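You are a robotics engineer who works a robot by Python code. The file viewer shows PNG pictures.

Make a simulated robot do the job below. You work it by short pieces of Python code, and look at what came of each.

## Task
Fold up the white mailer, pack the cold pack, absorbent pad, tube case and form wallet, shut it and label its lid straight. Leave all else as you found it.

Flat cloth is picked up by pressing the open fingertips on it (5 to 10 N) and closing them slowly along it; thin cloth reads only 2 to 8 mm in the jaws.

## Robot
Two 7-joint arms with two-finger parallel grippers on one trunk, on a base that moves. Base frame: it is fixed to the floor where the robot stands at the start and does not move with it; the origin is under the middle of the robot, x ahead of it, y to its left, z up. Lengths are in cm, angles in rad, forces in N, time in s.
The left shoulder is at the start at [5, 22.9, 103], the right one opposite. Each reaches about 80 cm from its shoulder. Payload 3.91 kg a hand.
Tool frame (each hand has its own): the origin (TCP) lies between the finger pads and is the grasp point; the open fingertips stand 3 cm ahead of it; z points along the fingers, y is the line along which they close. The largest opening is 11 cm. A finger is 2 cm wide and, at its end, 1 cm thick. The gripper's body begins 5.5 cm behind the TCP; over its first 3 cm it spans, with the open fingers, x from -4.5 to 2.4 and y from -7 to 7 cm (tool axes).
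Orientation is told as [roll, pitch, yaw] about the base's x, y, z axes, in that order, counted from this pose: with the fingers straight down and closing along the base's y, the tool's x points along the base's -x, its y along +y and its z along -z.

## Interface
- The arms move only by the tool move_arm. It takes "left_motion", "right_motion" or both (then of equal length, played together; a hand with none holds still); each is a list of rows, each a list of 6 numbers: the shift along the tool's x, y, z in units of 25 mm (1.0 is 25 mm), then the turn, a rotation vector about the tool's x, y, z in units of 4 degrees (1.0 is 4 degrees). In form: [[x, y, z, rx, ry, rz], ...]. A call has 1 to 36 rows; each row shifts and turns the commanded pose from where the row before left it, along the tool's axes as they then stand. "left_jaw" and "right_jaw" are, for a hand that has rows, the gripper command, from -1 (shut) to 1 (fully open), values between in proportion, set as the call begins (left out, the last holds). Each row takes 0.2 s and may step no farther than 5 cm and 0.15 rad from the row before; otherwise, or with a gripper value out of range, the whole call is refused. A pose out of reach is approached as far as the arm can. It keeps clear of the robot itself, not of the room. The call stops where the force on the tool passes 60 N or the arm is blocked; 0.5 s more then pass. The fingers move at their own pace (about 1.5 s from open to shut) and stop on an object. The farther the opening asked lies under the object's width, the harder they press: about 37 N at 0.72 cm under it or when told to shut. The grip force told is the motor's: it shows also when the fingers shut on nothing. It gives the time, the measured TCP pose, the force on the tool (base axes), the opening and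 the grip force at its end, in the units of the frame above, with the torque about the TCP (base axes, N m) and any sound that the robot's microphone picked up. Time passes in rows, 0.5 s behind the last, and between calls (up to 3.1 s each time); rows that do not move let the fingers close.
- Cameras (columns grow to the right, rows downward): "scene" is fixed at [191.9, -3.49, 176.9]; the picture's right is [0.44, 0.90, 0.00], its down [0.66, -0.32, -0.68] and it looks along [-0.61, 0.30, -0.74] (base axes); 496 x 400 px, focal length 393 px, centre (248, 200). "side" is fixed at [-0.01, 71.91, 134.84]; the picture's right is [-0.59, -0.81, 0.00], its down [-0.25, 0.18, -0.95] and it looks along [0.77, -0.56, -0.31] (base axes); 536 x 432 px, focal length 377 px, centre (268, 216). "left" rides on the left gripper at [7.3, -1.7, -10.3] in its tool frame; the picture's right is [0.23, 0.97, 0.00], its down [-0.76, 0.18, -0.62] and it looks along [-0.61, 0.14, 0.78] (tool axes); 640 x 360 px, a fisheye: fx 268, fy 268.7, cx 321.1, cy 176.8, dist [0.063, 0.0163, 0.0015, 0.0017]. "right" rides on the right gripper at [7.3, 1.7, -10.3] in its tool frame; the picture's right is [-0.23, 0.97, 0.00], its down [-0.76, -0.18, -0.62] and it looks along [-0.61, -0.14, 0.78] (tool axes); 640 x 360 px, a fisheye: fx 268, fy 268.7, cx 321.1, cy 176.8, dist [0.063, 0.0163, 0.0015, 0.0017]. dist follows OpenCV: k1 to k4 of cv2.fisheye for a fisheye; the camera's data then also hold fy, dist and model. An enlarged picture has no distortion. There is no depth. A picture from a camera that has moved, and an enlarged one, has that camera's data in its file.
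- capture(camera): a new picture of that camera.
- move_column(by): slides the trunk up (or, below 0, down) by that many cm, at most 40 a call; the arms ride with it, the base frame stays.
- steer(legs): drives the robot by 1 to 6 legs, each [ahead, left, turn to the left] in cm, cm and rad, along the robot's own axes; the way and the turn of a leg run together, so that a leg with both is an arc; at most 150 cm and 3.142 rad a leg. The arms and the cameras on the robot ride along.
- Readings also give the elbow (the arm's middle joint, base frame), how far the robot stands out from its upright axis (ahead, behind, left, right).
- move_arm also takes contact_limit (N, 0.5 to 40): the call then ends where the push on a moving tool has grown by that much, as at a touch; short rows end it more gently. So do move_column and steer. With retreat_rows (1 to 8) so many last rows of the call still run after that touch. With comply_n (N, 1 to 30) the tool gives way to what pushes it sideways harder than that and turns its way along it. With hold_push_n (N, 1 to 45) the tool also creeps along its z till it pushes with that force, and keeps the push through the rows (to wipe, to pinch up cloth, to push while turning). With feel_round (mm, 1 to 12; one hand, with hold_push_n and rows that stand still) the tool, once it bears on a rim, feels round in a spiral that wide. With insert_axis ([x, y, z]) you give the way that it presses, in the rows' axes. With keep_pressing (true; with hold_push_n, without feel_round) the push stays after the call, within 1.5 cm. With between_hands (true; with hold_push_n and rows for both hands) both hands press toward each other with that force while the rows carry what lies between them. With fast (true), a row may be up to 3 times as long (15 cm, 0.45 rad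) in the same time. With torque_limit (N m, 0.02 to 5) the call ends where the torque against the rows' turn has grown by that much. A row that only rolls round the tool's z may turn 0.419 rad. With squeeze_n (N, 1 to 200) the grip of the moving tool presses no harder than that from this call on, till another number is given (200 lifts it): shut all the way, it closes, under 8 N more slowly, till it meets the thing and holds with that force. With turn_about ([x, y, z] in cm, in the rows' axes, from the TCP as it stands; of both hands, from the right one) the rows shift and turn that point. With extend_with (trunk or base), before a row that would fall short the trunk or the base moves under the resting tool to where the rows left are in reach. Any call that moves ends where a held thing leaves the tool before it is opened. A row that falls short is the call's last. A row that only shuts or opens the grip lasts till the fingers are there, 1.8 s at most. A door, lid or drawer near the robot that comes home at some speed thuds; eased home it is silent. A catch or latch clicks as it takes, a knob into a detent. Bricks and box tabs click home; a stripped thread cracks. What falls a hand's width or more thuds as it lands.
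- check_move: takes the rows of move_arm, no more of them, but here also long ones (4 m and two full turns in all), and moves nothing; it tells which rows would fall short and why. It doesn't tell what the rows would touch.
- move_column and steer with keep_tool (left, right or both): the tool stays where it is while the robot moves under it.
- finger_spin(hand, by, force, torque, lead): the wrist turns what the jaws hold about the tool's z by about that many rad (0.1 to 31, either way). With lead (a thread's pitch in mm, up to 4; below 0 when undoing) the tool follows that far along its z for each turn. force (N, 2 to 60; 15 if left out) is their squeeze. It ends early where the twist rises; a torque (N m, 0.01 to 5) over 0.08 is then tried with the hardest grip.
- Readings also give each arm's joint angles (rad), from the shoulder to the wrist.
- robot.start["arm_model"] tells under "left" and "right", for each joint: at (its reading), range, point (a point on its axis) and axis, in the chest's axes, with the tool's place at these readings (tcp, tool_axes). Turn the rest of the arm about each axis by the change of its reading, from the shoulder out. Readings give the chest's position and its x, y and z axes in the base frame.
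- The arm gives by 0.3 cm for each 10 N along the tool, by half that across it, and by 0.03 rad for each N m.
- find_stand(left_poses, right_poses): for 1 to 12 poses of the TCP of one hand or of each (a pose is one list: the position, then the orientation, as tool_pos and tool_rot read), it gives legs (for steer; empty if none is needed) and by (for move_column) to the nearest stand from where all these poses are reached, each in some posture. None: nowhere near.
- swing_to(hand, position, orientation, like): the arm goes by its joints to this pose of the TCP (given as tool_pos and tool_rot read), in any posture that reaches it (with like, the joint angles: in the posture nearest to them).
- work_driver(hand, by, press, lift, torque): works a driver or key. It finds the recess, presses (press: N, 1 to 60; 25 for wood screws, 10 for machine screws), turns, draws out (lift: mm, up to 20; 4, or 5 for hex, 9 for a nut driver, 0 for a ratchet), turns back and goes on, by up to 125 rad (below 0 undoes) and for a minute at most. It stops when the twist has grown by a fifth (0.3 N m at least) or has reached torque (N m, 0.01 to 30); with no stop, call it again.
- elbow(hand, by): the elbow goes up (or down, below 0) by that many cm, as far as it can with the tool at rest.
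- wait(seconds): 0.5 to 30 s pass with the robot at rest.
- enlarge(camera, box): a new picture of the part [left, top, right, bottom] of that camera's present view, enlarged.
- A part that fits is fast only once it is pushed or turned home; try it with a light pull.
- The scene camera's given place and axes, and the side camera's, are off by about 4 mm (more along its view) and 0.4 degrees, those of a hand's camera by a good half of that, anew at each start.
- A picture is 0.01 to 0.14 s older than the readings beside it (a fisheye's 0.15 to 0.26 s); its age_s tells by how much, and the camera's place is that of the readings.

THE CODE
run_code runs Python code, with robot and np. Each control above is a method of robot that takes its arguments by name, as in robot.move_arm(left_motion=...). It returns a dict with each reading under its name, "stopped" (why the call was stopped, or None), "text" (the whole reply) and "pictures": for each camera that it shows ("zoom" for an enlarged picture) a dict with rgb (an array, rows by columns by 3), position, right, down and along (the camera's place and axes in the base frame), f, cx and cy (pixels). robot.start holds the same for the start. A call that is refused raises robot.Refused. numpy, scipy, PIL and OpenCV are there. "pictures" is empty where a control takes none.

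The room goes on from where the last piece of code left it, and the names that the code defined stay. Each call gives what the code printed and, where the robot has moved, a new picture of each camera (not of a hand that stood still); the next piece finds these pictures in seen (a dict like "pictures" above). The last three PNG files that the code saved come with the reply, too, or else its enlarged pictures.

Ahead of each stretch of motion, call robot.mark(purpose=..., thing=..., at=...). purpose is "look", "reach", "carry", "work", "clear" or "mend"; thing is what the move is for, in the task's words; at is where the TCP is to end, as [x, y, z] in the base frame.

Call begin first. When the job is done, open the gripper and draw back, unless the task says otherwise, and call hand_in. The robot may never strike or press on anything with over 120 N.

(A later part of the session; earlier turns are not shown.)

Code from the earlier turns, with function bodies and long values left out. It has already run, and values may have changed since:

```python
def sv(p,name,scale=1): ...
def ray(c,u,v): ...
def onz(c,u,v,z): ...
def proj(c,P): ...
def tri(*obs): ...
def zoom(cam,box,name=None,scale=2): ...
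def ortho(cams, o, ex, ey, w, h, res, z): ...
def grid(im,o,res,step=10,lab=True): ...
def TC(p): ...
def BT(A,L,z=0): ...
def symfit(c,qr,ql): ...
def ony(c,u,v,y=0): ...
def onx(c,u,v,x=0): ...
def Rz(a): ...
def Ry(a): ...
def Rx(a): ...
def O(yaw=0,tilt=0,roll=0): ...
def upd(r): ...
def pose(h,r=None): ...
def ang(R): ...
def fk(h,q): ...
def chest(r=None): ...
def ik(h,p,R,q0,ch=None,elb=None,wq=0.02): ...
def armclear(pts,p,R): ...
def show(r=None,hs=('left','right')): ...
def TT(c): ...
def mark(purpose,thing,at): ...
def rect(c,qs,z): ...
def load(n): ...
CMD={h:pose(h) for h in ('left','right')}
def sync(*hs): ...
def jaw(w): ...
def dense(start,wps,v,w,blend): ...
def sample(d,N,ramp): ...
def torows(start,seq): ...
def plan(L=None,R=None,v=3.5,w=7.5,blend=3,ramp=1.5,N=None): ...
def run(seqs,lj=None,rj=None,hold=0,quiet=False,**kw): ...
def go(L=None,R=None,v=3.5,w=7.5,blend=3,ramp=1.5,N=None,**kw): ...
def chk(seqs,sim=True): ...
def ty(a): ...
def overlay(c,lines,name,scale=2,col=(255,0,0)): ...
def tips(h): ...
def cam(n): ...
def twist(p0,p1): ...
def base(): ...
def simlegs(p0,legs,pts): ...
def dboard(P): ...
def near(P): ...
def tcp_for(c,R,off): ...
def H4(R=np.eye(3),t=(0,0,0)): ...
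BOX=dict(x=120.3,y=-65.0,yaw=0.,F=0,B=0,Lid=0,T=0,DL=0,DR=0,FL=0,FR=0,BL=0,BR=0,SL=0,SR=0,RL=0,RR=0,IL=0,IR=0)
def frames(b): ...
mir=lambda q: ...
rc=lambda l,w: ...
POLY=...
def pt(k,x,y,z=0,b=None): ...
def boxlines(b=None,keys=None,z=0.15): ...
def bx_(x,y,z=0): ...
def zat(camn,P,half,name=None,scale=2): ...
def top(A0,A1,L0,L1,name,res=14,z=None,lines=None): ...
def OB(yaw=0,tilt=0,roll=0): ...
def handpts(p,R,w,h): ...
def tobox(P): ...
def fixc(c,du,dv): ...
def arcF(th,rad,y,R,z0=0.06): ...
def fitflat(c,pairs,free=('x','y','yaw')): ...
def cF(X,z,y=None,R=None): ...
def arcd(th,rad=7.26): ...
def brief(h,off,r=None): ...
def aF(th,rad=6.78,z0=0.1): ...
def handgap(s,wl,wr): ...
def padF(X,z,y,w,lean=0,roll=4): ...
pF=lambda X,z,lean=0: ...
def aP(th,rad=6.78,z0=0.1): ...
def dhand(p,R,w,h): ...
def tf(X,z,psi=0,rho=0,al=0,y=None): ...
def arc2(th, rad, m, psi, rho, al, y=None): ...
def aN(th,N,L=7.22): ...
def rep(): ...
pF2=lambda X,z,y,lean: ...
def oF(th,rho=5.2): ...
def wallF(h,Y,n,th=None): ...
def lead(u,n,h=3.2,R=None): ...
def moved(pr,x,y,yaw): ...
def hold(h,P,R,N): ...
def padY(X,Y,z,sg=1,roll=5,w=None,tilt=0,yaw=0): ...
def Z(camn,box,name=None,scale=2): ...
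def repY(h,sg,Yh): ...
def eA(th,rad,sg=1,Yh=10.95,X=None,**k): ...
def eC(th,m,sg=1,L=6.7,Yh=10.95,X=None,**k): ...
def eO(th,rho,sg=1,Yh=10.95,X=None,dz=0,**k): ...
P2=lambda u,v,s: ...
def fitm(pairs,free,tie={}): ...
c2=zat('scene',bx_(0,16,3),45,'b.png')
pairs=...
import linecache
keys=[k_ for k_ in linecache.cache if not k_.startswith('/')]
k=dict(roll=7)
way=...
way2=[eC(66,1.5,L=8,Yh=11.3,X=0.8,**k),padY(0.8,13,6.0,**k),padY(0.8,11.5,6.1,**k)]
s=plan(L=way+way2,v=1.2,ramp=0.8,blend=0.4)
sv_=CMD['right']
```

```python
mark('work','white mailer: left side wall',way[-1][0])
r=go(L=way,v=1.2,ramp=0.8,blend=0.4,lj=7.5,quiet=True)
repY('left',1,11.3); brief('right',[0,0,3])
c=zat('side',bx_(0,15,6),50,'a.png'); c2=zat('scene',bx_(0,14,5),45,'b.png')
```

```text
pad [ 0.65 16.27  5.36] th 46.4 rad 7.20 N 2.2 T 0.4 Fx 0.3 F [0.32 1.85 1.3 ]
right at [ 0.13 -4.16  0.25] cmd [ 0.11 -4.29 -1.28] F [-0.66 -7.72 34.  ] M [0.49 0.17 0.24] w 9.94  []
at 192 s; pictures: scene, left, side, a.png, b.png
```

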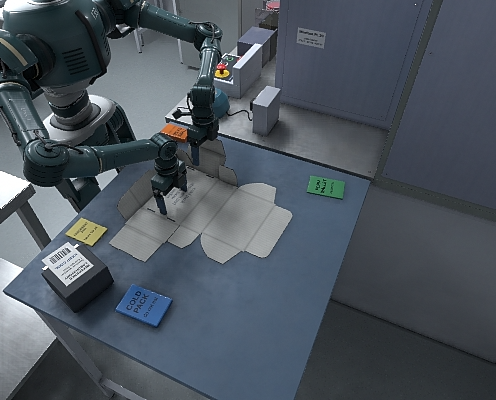

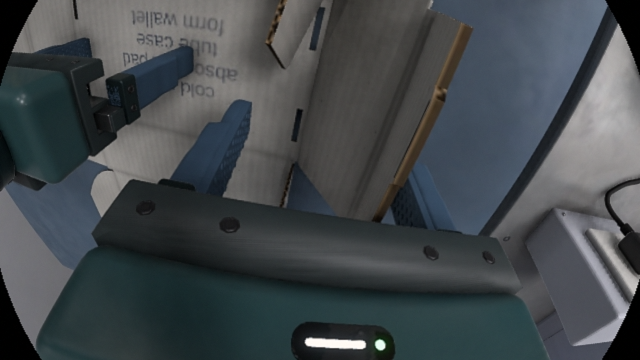

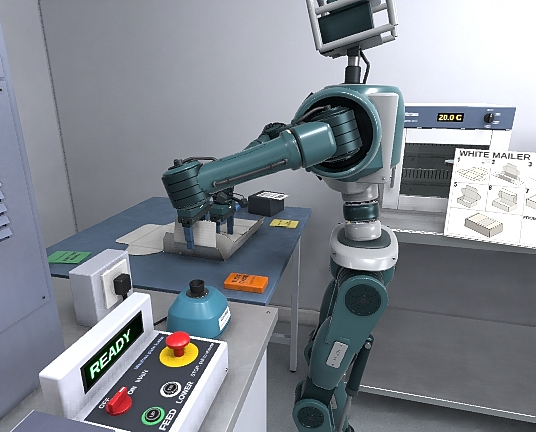

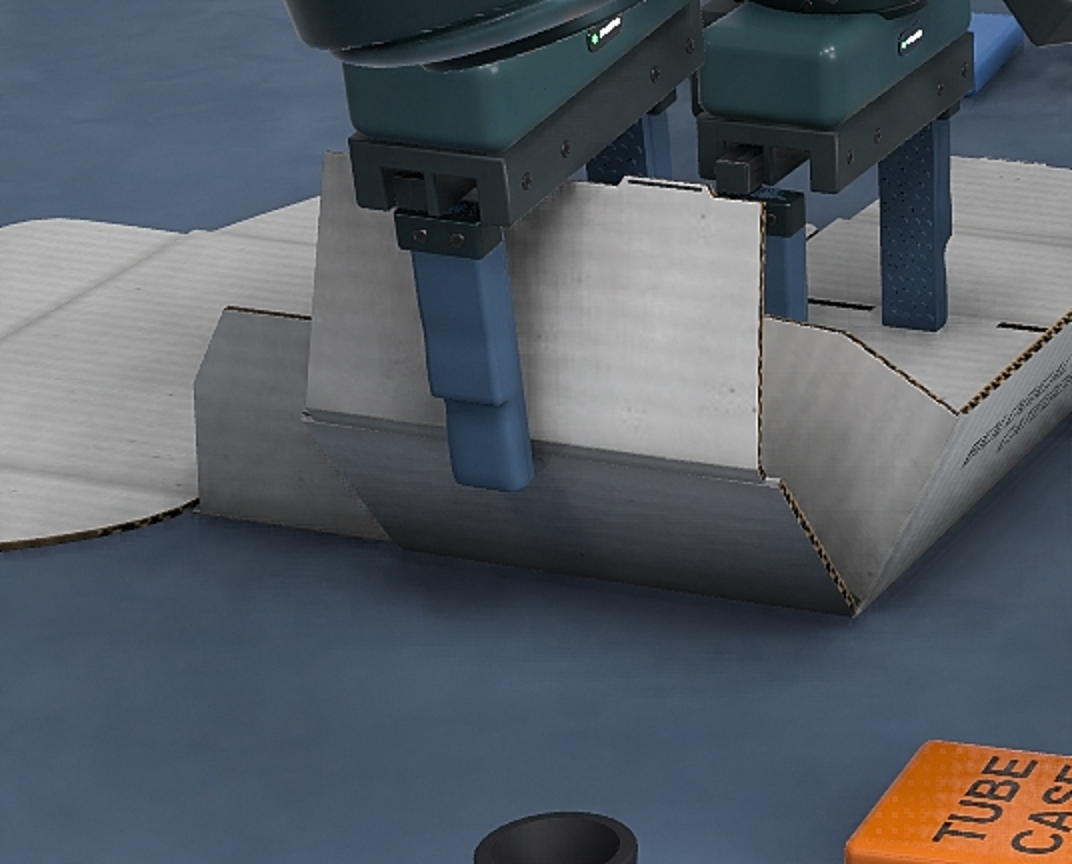

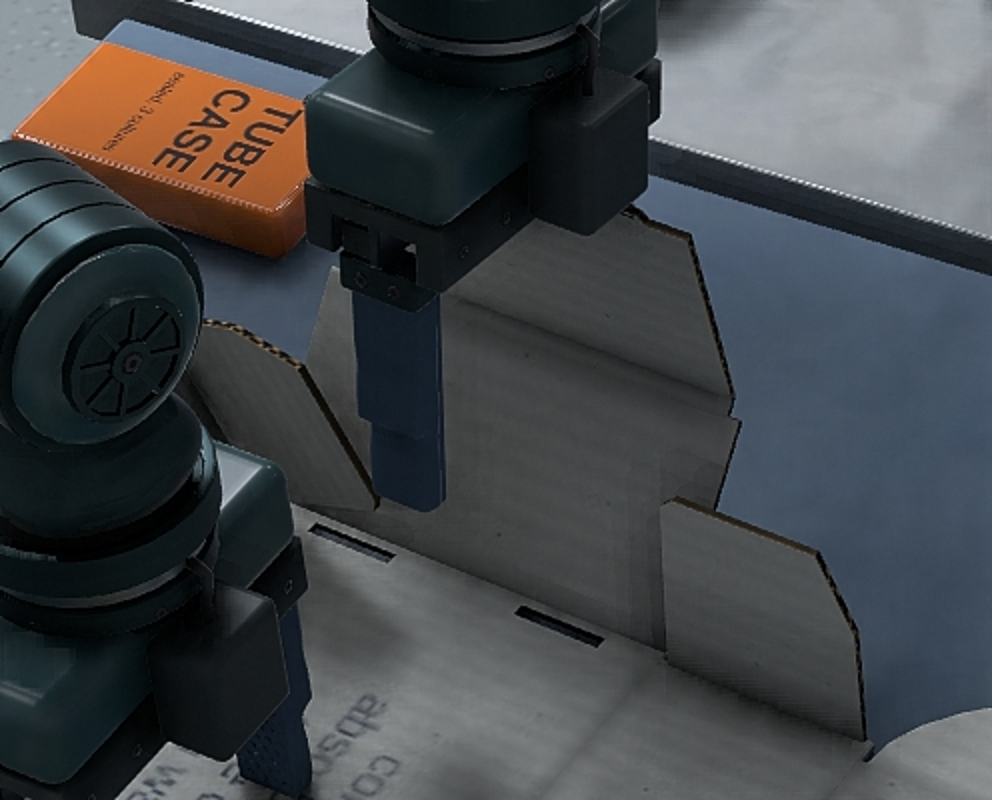

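```python
W=6.0
way=[padY(0.8,14.6,6.25,**k),padY(0.8,13,6.5,**k),padY(0.8,11.35,6.5,**k)]
s=plan(L=way,v=0.9,ramp=0.8,blend=0.4)
sv_=CMD['right'];CMD['right']=pose('right');print(handgap(s,6,10).round(1));CMD['right']=sv_
mark('work','white mailer: left side wall',way[-1][0])
r=run(s,lj=6.0,quiet=True)
repY('left',1,11.3); brief('right',[0,0,3])
c=zat('side',bx_(0,11,7),50,'a.png'); c2=zat('scene',bx_(0,10,6),45,'b.png')
```

```text
[5.4 4.8 4.  3.2 2.4 1.9]
  pad [ 0.48 11.55  6.35] th 87.7 rad 6.20 N 1.3 T 1.1 Fx -0.3 F [-0.28  1.17  1.3 ]
right at [ 0.14 -4.15  0.25] cmd [ 0.11 -4.29 -1.28] F [ 0.66 -8.28 35.  ] M [0.5  0.16 0.23] w 9.94  []
at 194 s; pictures: scene, left, side, a.png, b.png
```

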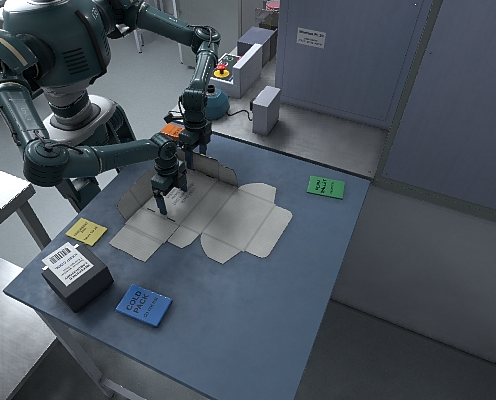

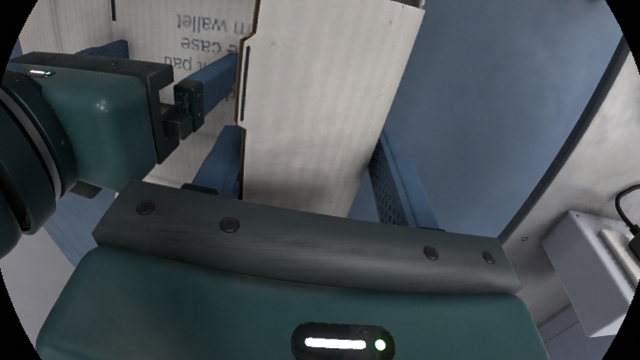

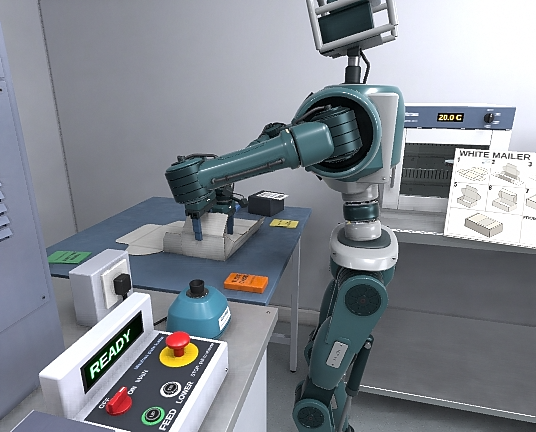

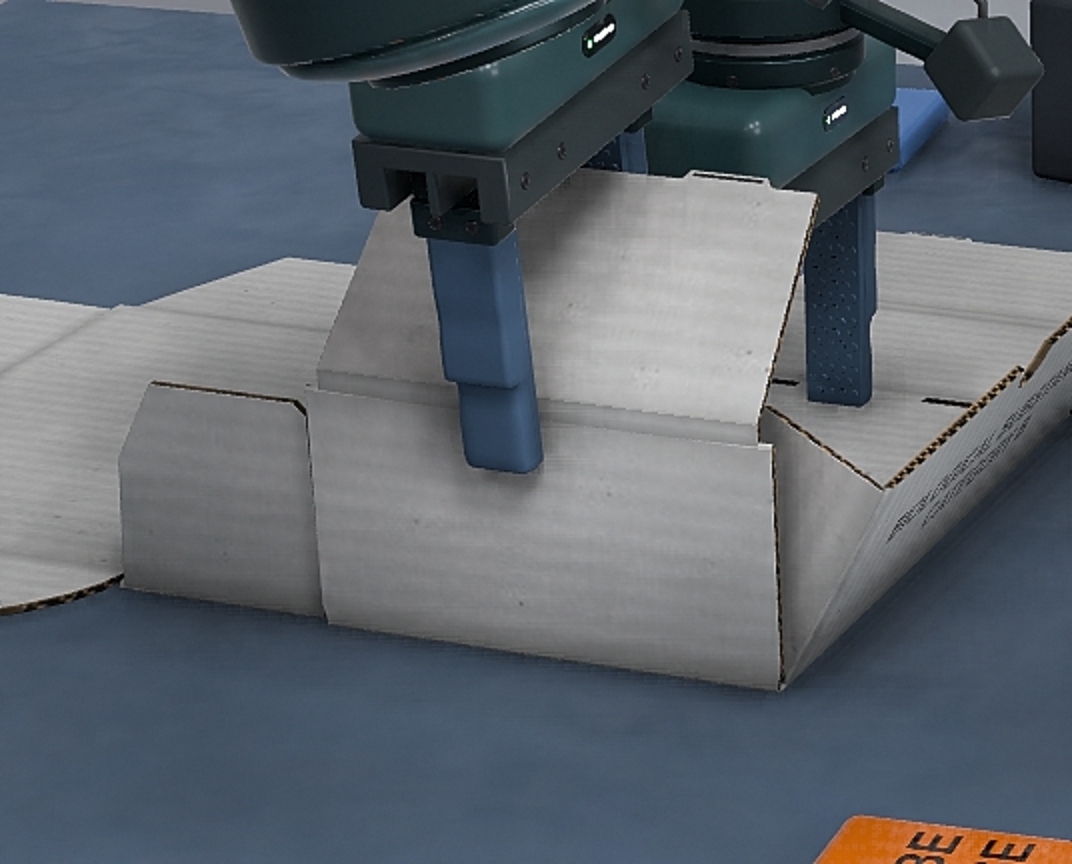

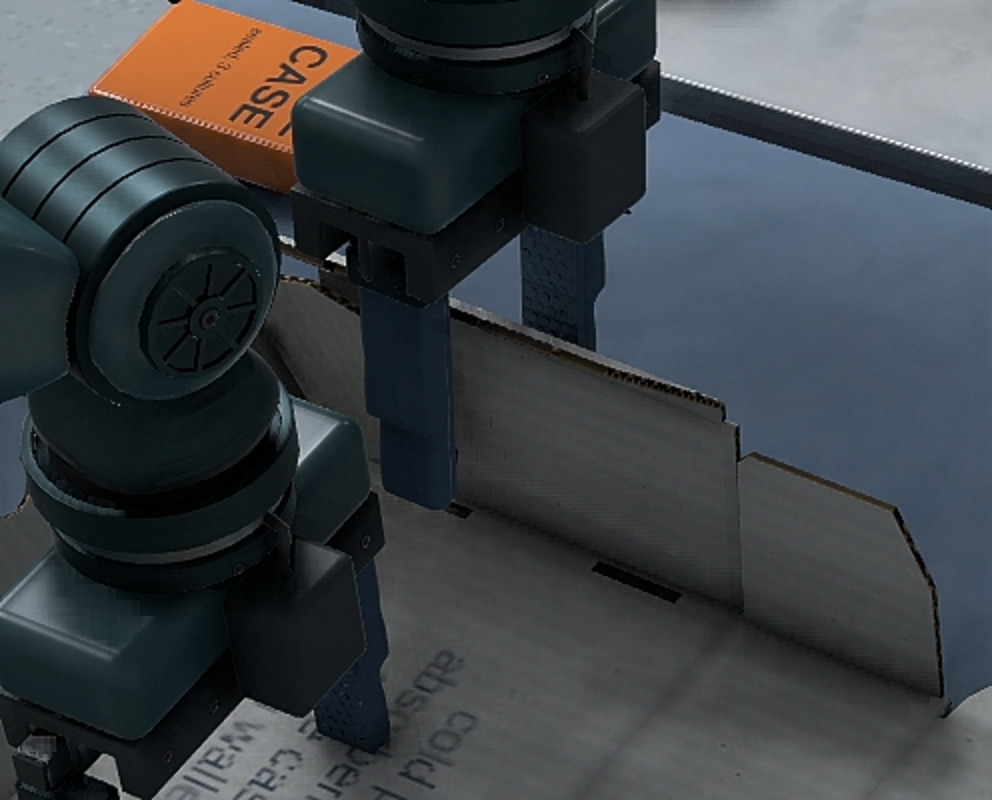

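```python
W=6.0
pR,RR_=CMD['right']
sL=plan(L=[padY(0.8,12.8,9.5,**k),padY(0.8,13.6,14.3,**k)],v=2.0,ramp=0.7,blend=1.5,N=5)['left']
sR=[(pR,RR_)]*2+[(pR+Rz(BOX['yaw'])@[0,-0.5*min(1,f*2),3.6*f],RR_) for f in (0.25,0.6,1.0)]
mark('clear','white mailer: left side wall',sL[-1][0])
r=run({'left':sL,'right':sR},quiet=True)
sync('right');print(ang(pose('right')[1]));brief('right',[0,0,3]);brief('left',[0,3,3])
c2=zat('scene',bx_(0,14,5),45,'b.png')
c3=zat('scene',bx_(3,-18,0),45,None)
overlay(c3,boxlines(keys=['floor','SR','RR','IR','BR','FR','B','DR','F']),'a.png',scale=1.3)
```

```text
[-3.    0.06 -1.32]
right at [-0.14 -4.74  2.23] cmd [-0.14 -4.74  2.23] F [-0.13  0.34  0.1 ] M [-0.02  0.02  0.02] w 9.98  []
left at [ 0.56 13.8  13.87] cmd [ 0.8 13.6 14.3] F [-0.78  1.16 -0.1 ] M [ 0.   -0.01  0.  ] w 5.95  []
at 196 s; pictures: scene, right, left, side, b.png, a.png
```

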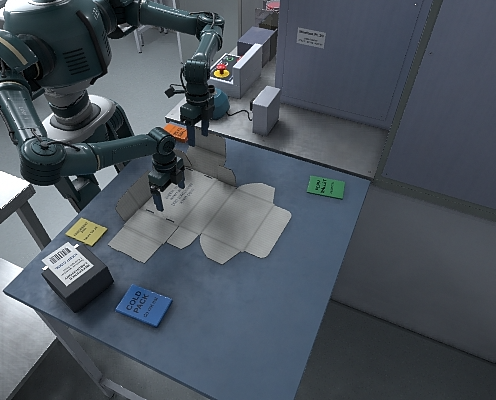

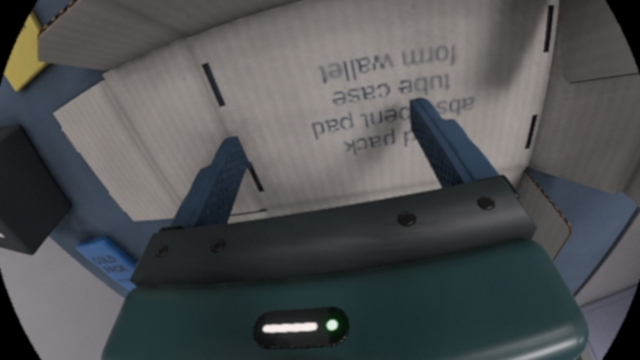

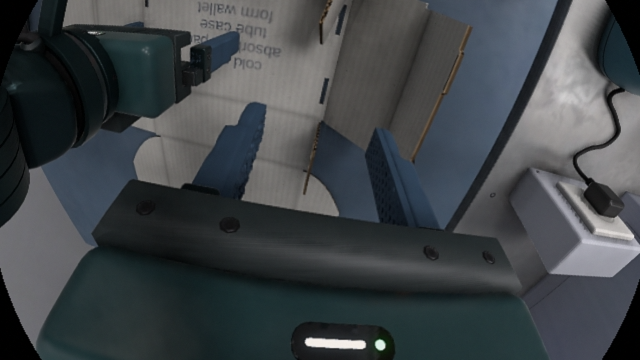

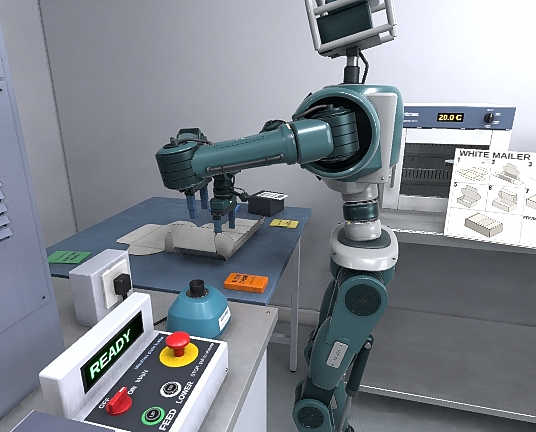

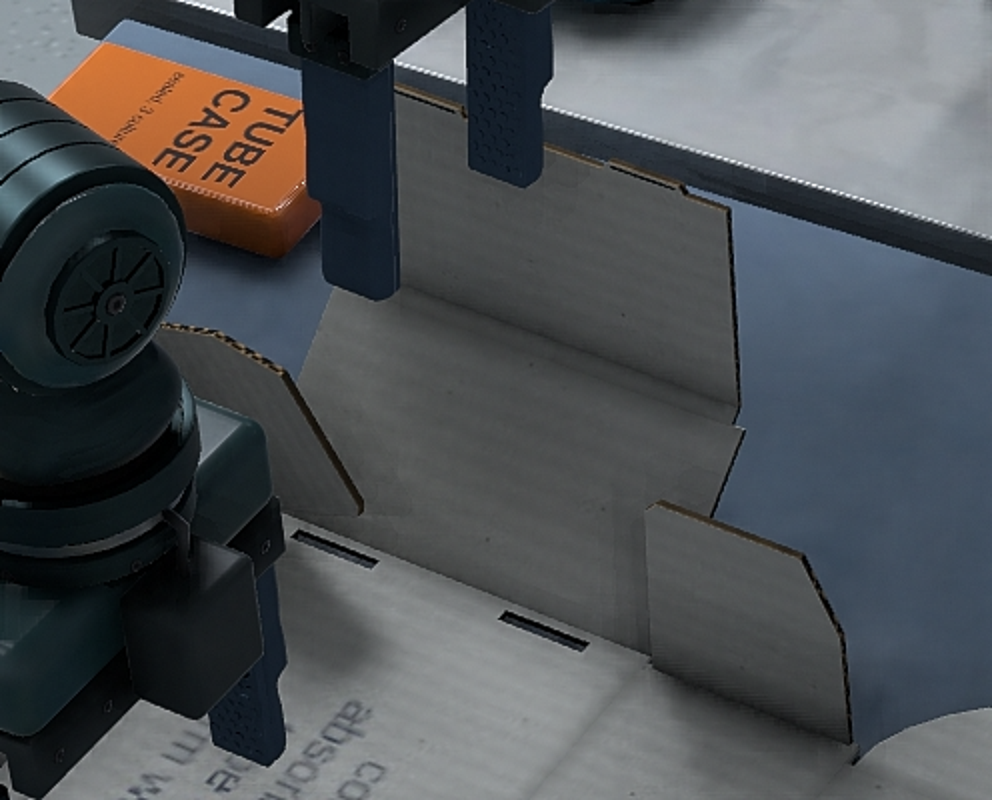

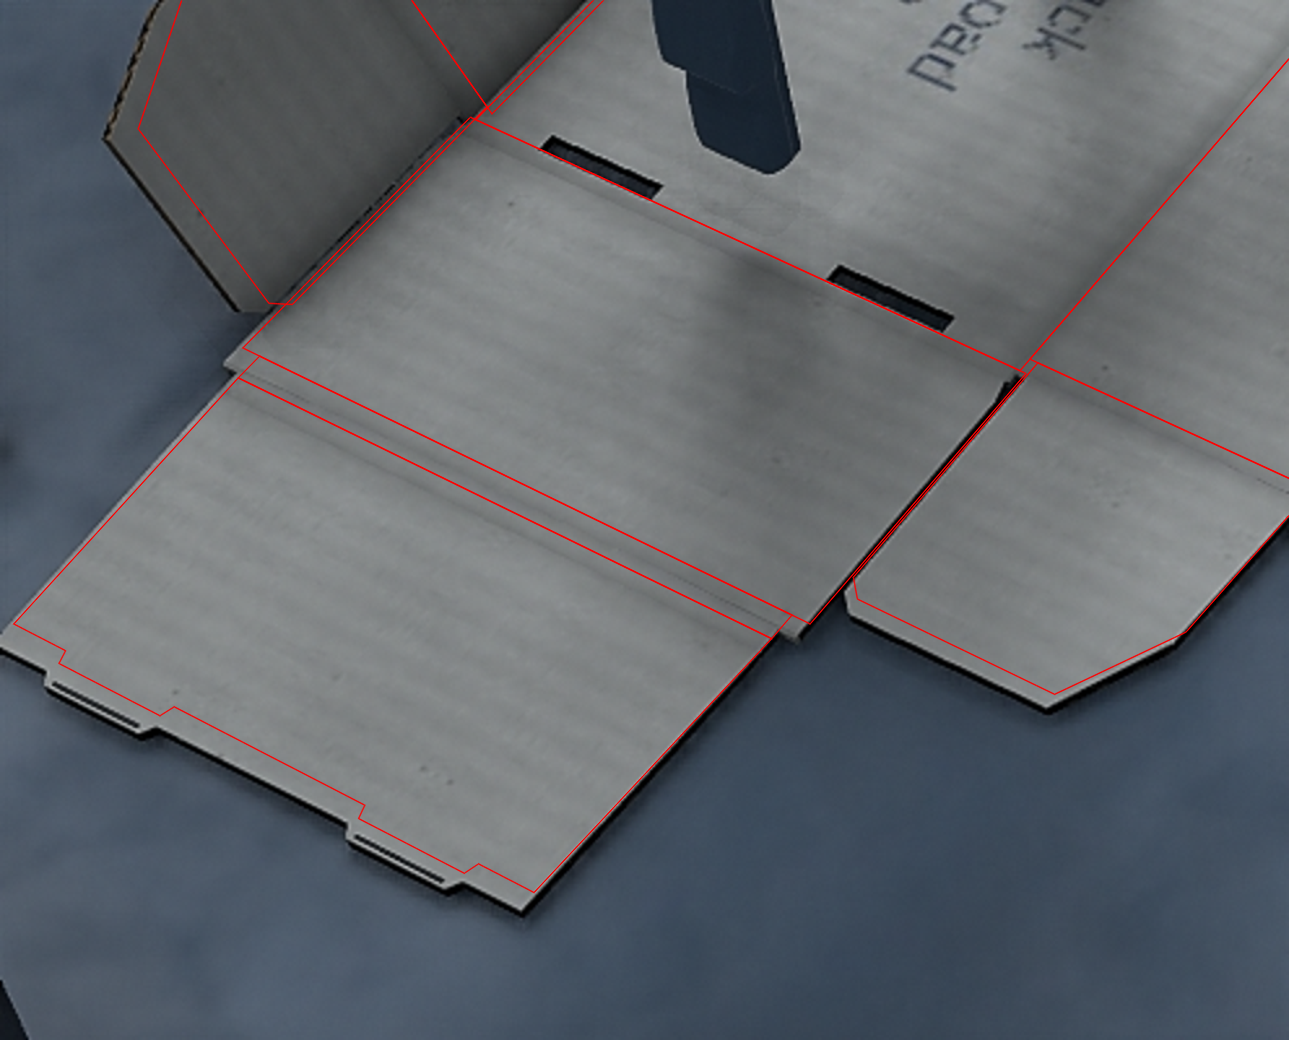

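```python
BOX.update(SL=45,RL=0,IL=40)
print(POLY['FR'])
pairs=[(c2,('SL',(7.3,-7.3,.15),(743,429))),(c2,('IL',(7,-6.55,0.15),(728,208))),(c2,('BL',(6.7,-5.4,0.15),(803,557))),
(c3,('SR',(7.3,7.3,.15),P2(797,637,1.3))),(c3,('SR',(7.3,-7.3,.15),P2(224,363,1.3))),
(c3,('IR',(7,6.55,.15),P2(522,909,1.3))),(c3,('BR',(6.7,5.4,.15),P2(1048,708,1.3))),(c3,('FR',(6.7,-5.4,.15),P2(108,138,1.3)))]
fitm(pairs,('x','y','yaw','SL','IL','F','BL'))
W=4.5;XE=9.95
HL=(1.0,3.6)
wl=[(tcp_for(bx_(1.0,6.0,11),OB(),[0,0,3]),OB(0,0,-2)),(tcp_for(bx_(*HL,4),OB(),[0,0,3]),OB()),(tcp_for(bx_(*HL,0.9),OB(),[0,0,3]),OB(),1.0)]
wr=[padY(5,-(-14.5),3.5,sg=-1),padY(XE,18.4,2.0,sg=-1),padY(XE,18.25,0.35,sg=-1)+(1.0,)]
s=plan(L=wl,R=wr,v=2.4,ramp=1,blend=2);print(handgap(s,8,10).round(1));chk(s)
```

```text
[(0, -0.2), (6.3, -0.2), (6.7, -0.6), (6.7, -5.4), (4.2, -6.8), (0, -7.0)]
{'x': 90.85, 'y': -54.45, 'yaw': -3.7, 'SL': 43.27, 'IL': 41.07, 'F': 57.72, 'BL': 86.19} res [-2.  3.  0.  0. -0. -0.  1. -1.  3. -1.  1. -2. -3. -2.  0.  4.]
[4.2 3.9 3.9 4.6 5.9 6.7 8.3 9.6 9.7 9.7]
10 rows: every row is in reach
  left q [ 1.2   0.02 -1.65  1.26 -1.9   1.38 -1.95] err 0.00 elb [ 81.23 -23.58 115.08] minclr [93.5 94.2 94.5 95.5]
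  right q [ 1.29  0.78 -1.71  1.37 -1.64  1.14 -2.45] err 0.00 elb [ 76.41 -88.48 119.6 ] minclr [93.5 94.2 94.5 95.5]
at 196 s; pictures: scene, side
```

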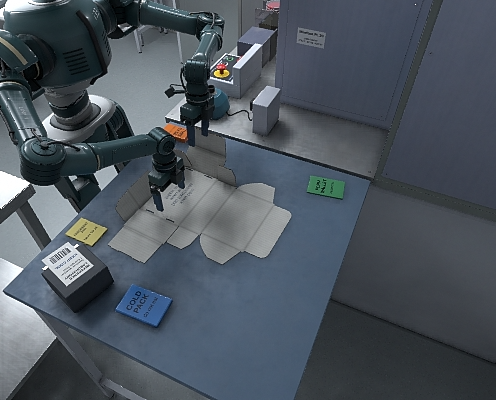

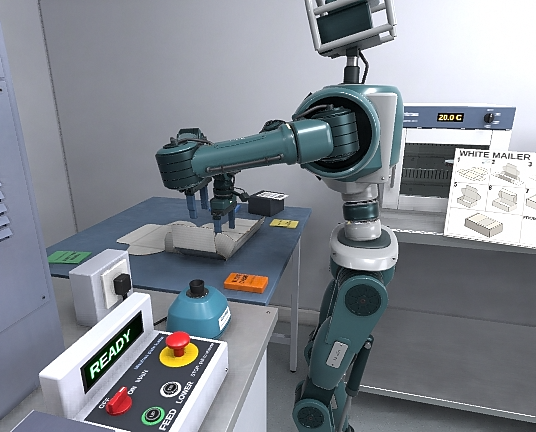

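```python
mark('reach','white mailer: right back ear',s['right'][-1][0])
r=run(s,lj=8,rj=4.5,quiet=True)
brief('left',[0,0,3]);repY('right',-1,10.95);print(ang(pose('left')[1]),ang(pose('right')[1]))
mark('work','white mailer floor, held down',bx_(*HL,3.3))
r=hold('left',bx_(*HL,0.2),OB(0,0,0),38)
repY('right',-1,10.95)
c3=zat('scene',bx_(7,-15,0),45,None)
overlay(c3,boxlines(keys=['floor','SR','RR','IR','BR','B','DR'])+tips('right'),'a.png',scale=1.2)
```

```text
left at [0.57 3.71 0.59] cmd [1.  3.6 0.9] F [ 0.05  0.58 -0.7 ] M [-0.01 -0.    0.  ] w 7.95  []
  pad [  9.93 -18.63   0.37] th 1.7 rad 7.69 N -0.1 T -0.6 Fx 0.8 F [0.84 0.14 0.6 ]
[-3.86 -0.    0.29] [-3.35 -0.34  4.81]
left at [0.54 3.7  0.33] cmd [ 0.53  3.7  -1.38] F [-3.39  6.46 38.3 ] M [0.02 0.18 0.07] w 7.91  []
  pad [  9.76 -18.15   0.51] th 2.9 rad 7.21 N -0.1 T -0.0 Fx 0.4 F [0.42 0.07 0.  ]
at 201 s; pictures: scene, right, left, side, a.png
```

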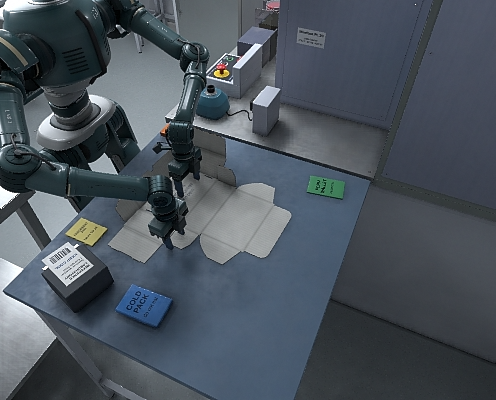

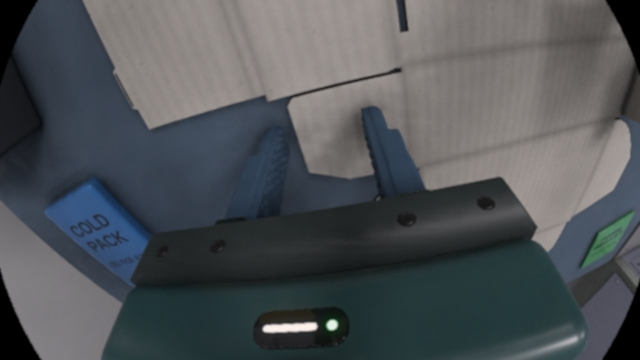

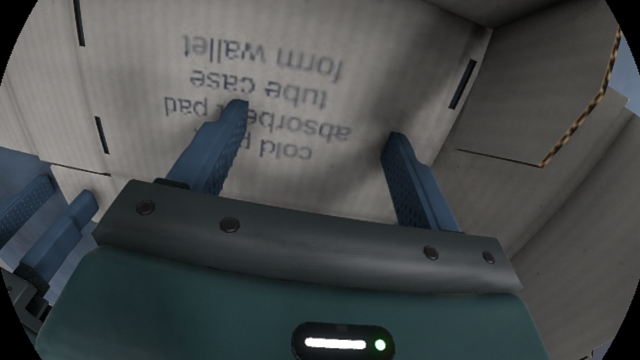

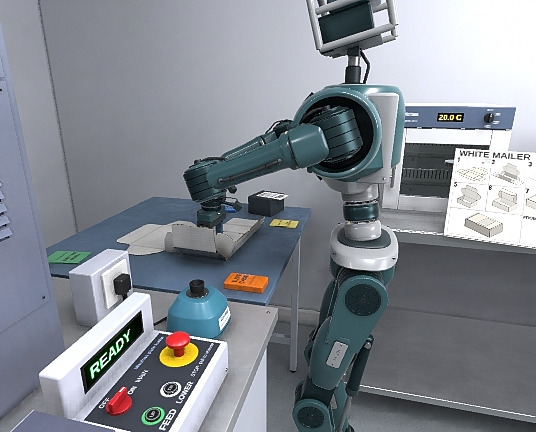

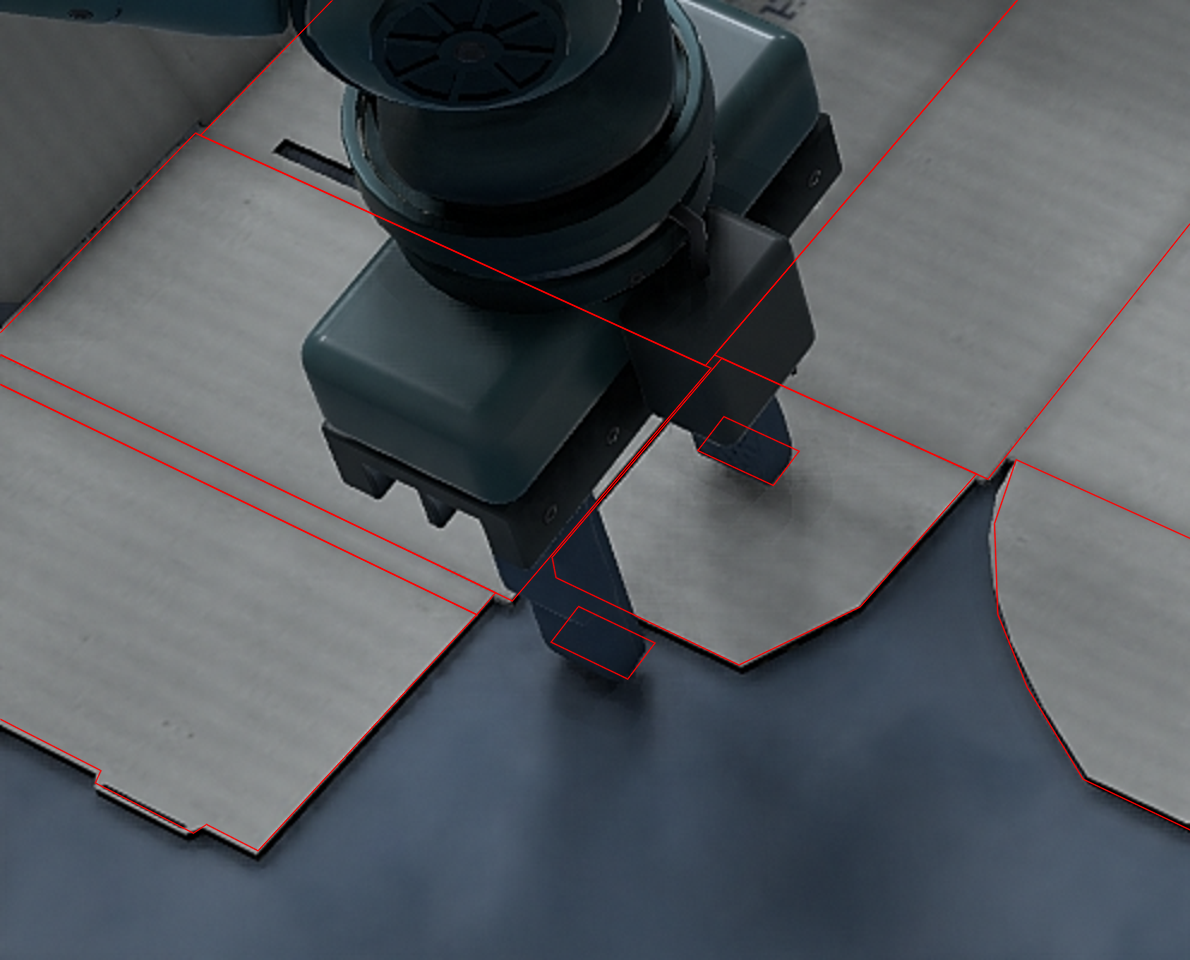

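```python
sync('right')
kk=dict(sg=-1)
mark('work','white mailer: right back ear',eA(0,6.0,**kk)[0])
r=run({'right':[padY(XE,18.0,0.15,**kk),padY(XE,17.7,0.03,**kk),padY(XE,17.35,0.03,**kk),padY(XE,17.05,0.05,**kk),padY(XE,16.95,0.08,**kk)]},hold=1,quiet=True)
repY('right',-1,10.95);brief('left',[0,0,3])
```

```text
pad [  9.96 -17.5    0.03] th -1.0 rad 6.55 N 6.6 T -3.2 Fx -3.9 F [-3.89 -6.68  3.1 ]
left at [0.54 3.69 0.33] cmd [ 0.53  3.7  -1.38] F [-3.47  7.37 37.5 ] M [0.02 0.17 0.05] w 7.91  []
at 202 s; pictures: scene, right, side
```

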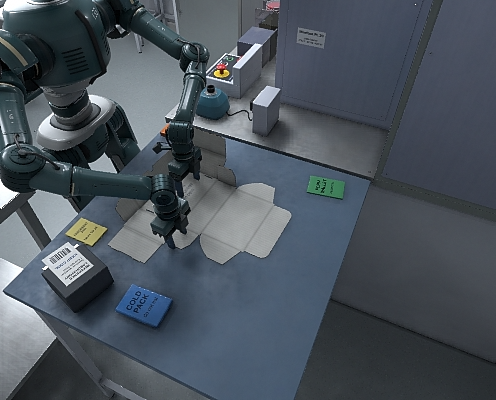

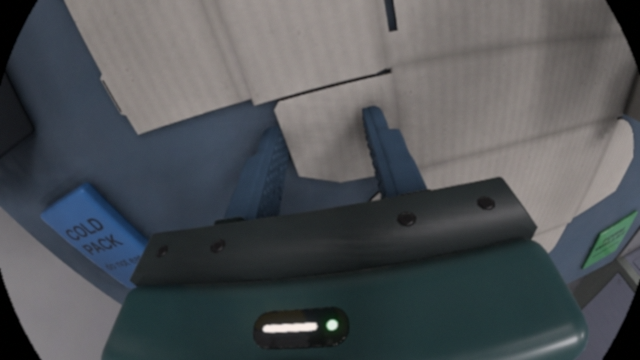

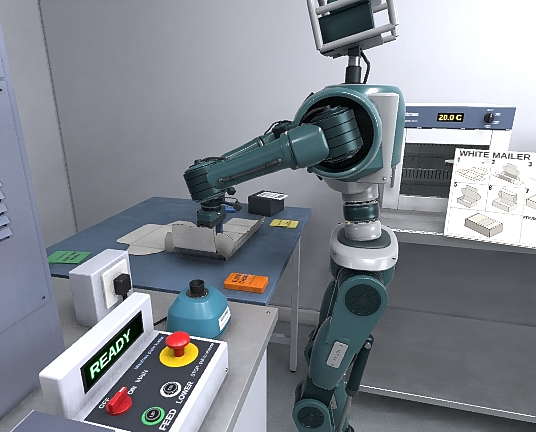

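```python
XE=9.85
r=run({'right':[eA(t,5.75,**kk) for t in (1,3,7,12,18,25)]},quiet=True);repY('right',-1,10.95)
if np.linalg.norm(r['right_ft_force'])>2.5:
    r=run({'right':[eA(32,5.72,**kk),eA(39,5.68,**kk),eA(45,5.65,**kk)]},quiet=True);repY('right',-1,10.95)
c3=zat('scene',bx_(9,-15,2),42,'a.png')
```

```text
pad [  9.82 -17.12   2.69] th 22.4 rad 6.67 N 11.5 T 1.5 Fx -1.1 F [ -1.05 -11.15   3.  ]
  pad [ 10.03 -15.88   4.48] th 41.3 rad 6.56 N 15.7 T 0.9 Fx -1.8 F [ -1.78 -12.35   9.7 ]
at 205 s; pictures: scene, right, side, a.png
```

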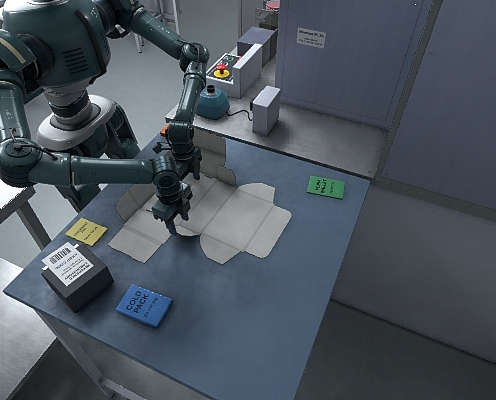

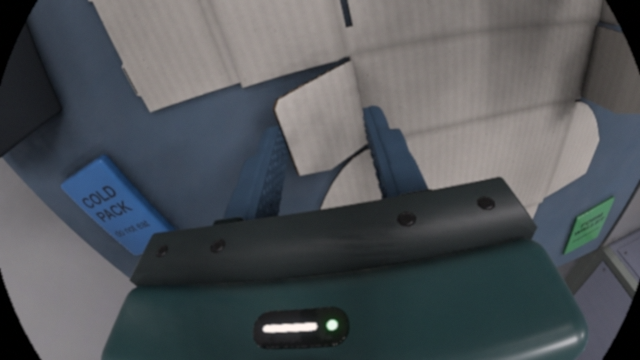

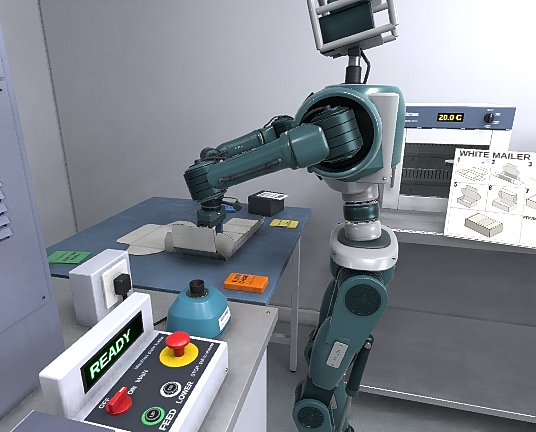

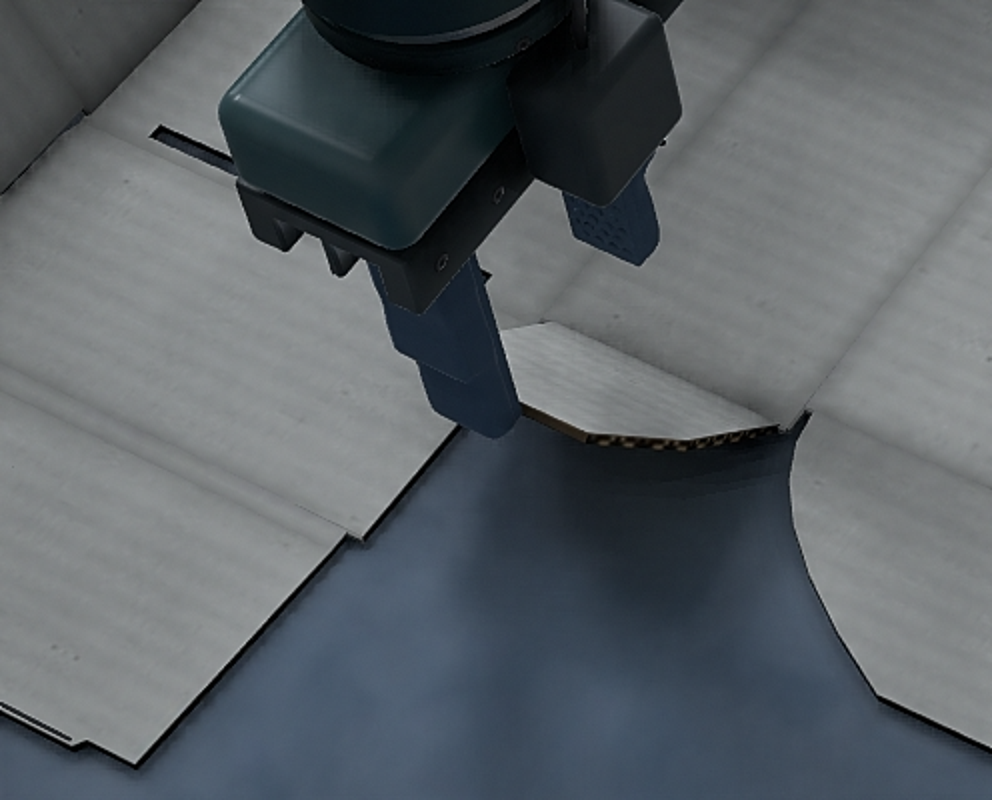

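```python
XE=9.95
wp=[eA(36,6.75,**kk),padY(XE,18.0,2.4,**kk),padY(XE,17.9,0.8,**kk),eC(30,1.7,**kk),eC(55,1.6,**kk),eC(80,1.4,roll=8,**kk),eO(105,5.2,roll=14,**kk),eO(135,5.2,roll=22,dz=.1,**kk),eO(165,5.2,roll=26,dz=.15,**kk)]
s=plan(R=wp,v=1.3,w=5,blend=0.7)
sv_=CMD['left'];CMD['left']=pose('left');print(len(s['right']),handgap(s,8,W).min());CMD['left']=sv_
chk(s)
mark('work','white mailer: right back ear',wp[-1][0])
r=run(s,hold=2,quiet=True);repY('right',-1,10.95)
c3=zat('scene',bx_(9,-8,2),42,'a.png')
```

```text
16 4.543521374396531
16 rows: every row is in reach
  right q [ 1.18  0.68 -1.54  1.35 -1.44  1.   -2.51] err 0.00 elb [ 76.98 -86.16 117.  ] minclr [93.5 94.2 94.5 95.5]
  pad [10.11 -6.    1.6 ] th 163.7 rad 5.16 N 0.4 T -0.0 Fx -0.7 F [-0.71  0.38  0.1 ]
at 209 s; pictures: scene, right, side, a.png
```

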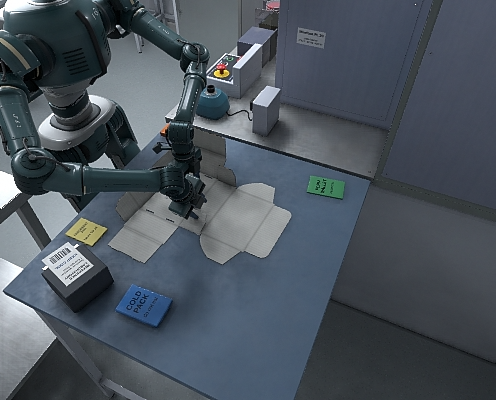

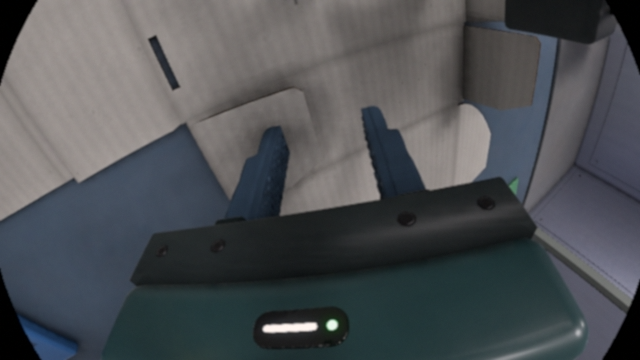

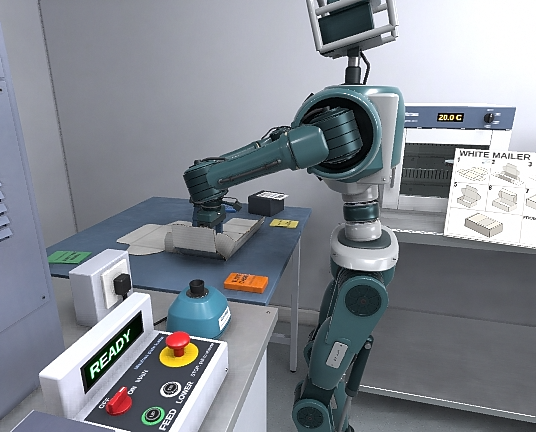

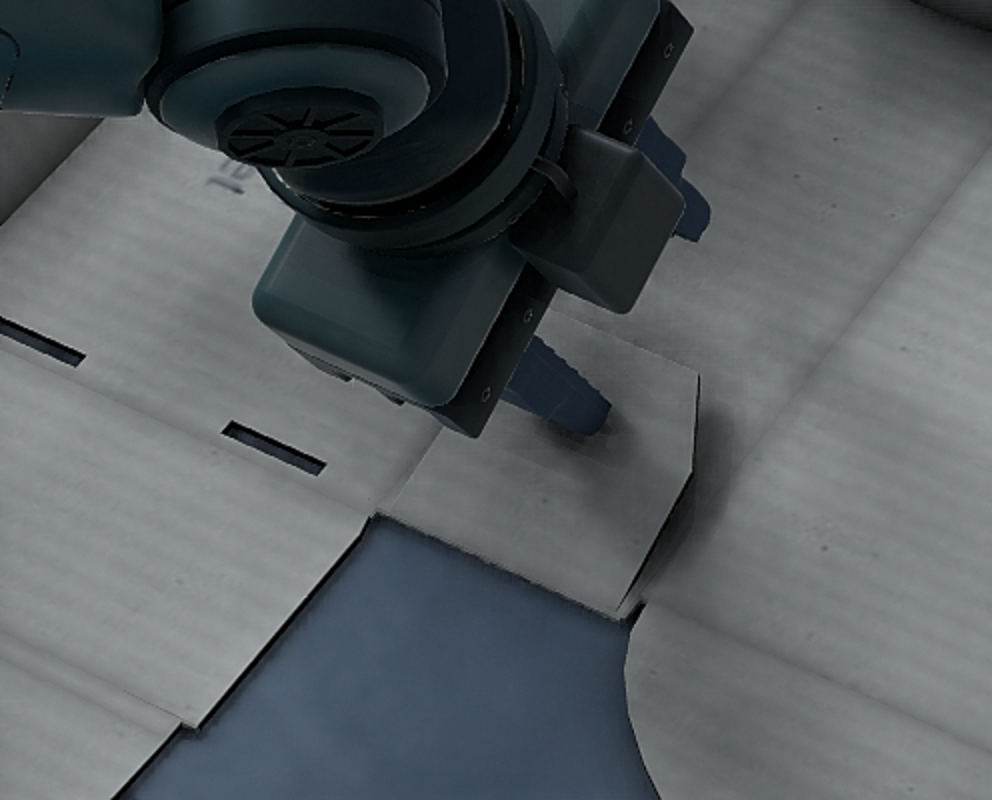

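```python
from matplotlib.path import Path as MPath
```

```text
Traceback (most recent call last):
  File "code104", line 2, in <module>
    from matplotlib.path import Path as MPath
ModuleNotFoundError: No module named 'matplotlib'
at 209 s; pictures: none, as the robot has not moved
```

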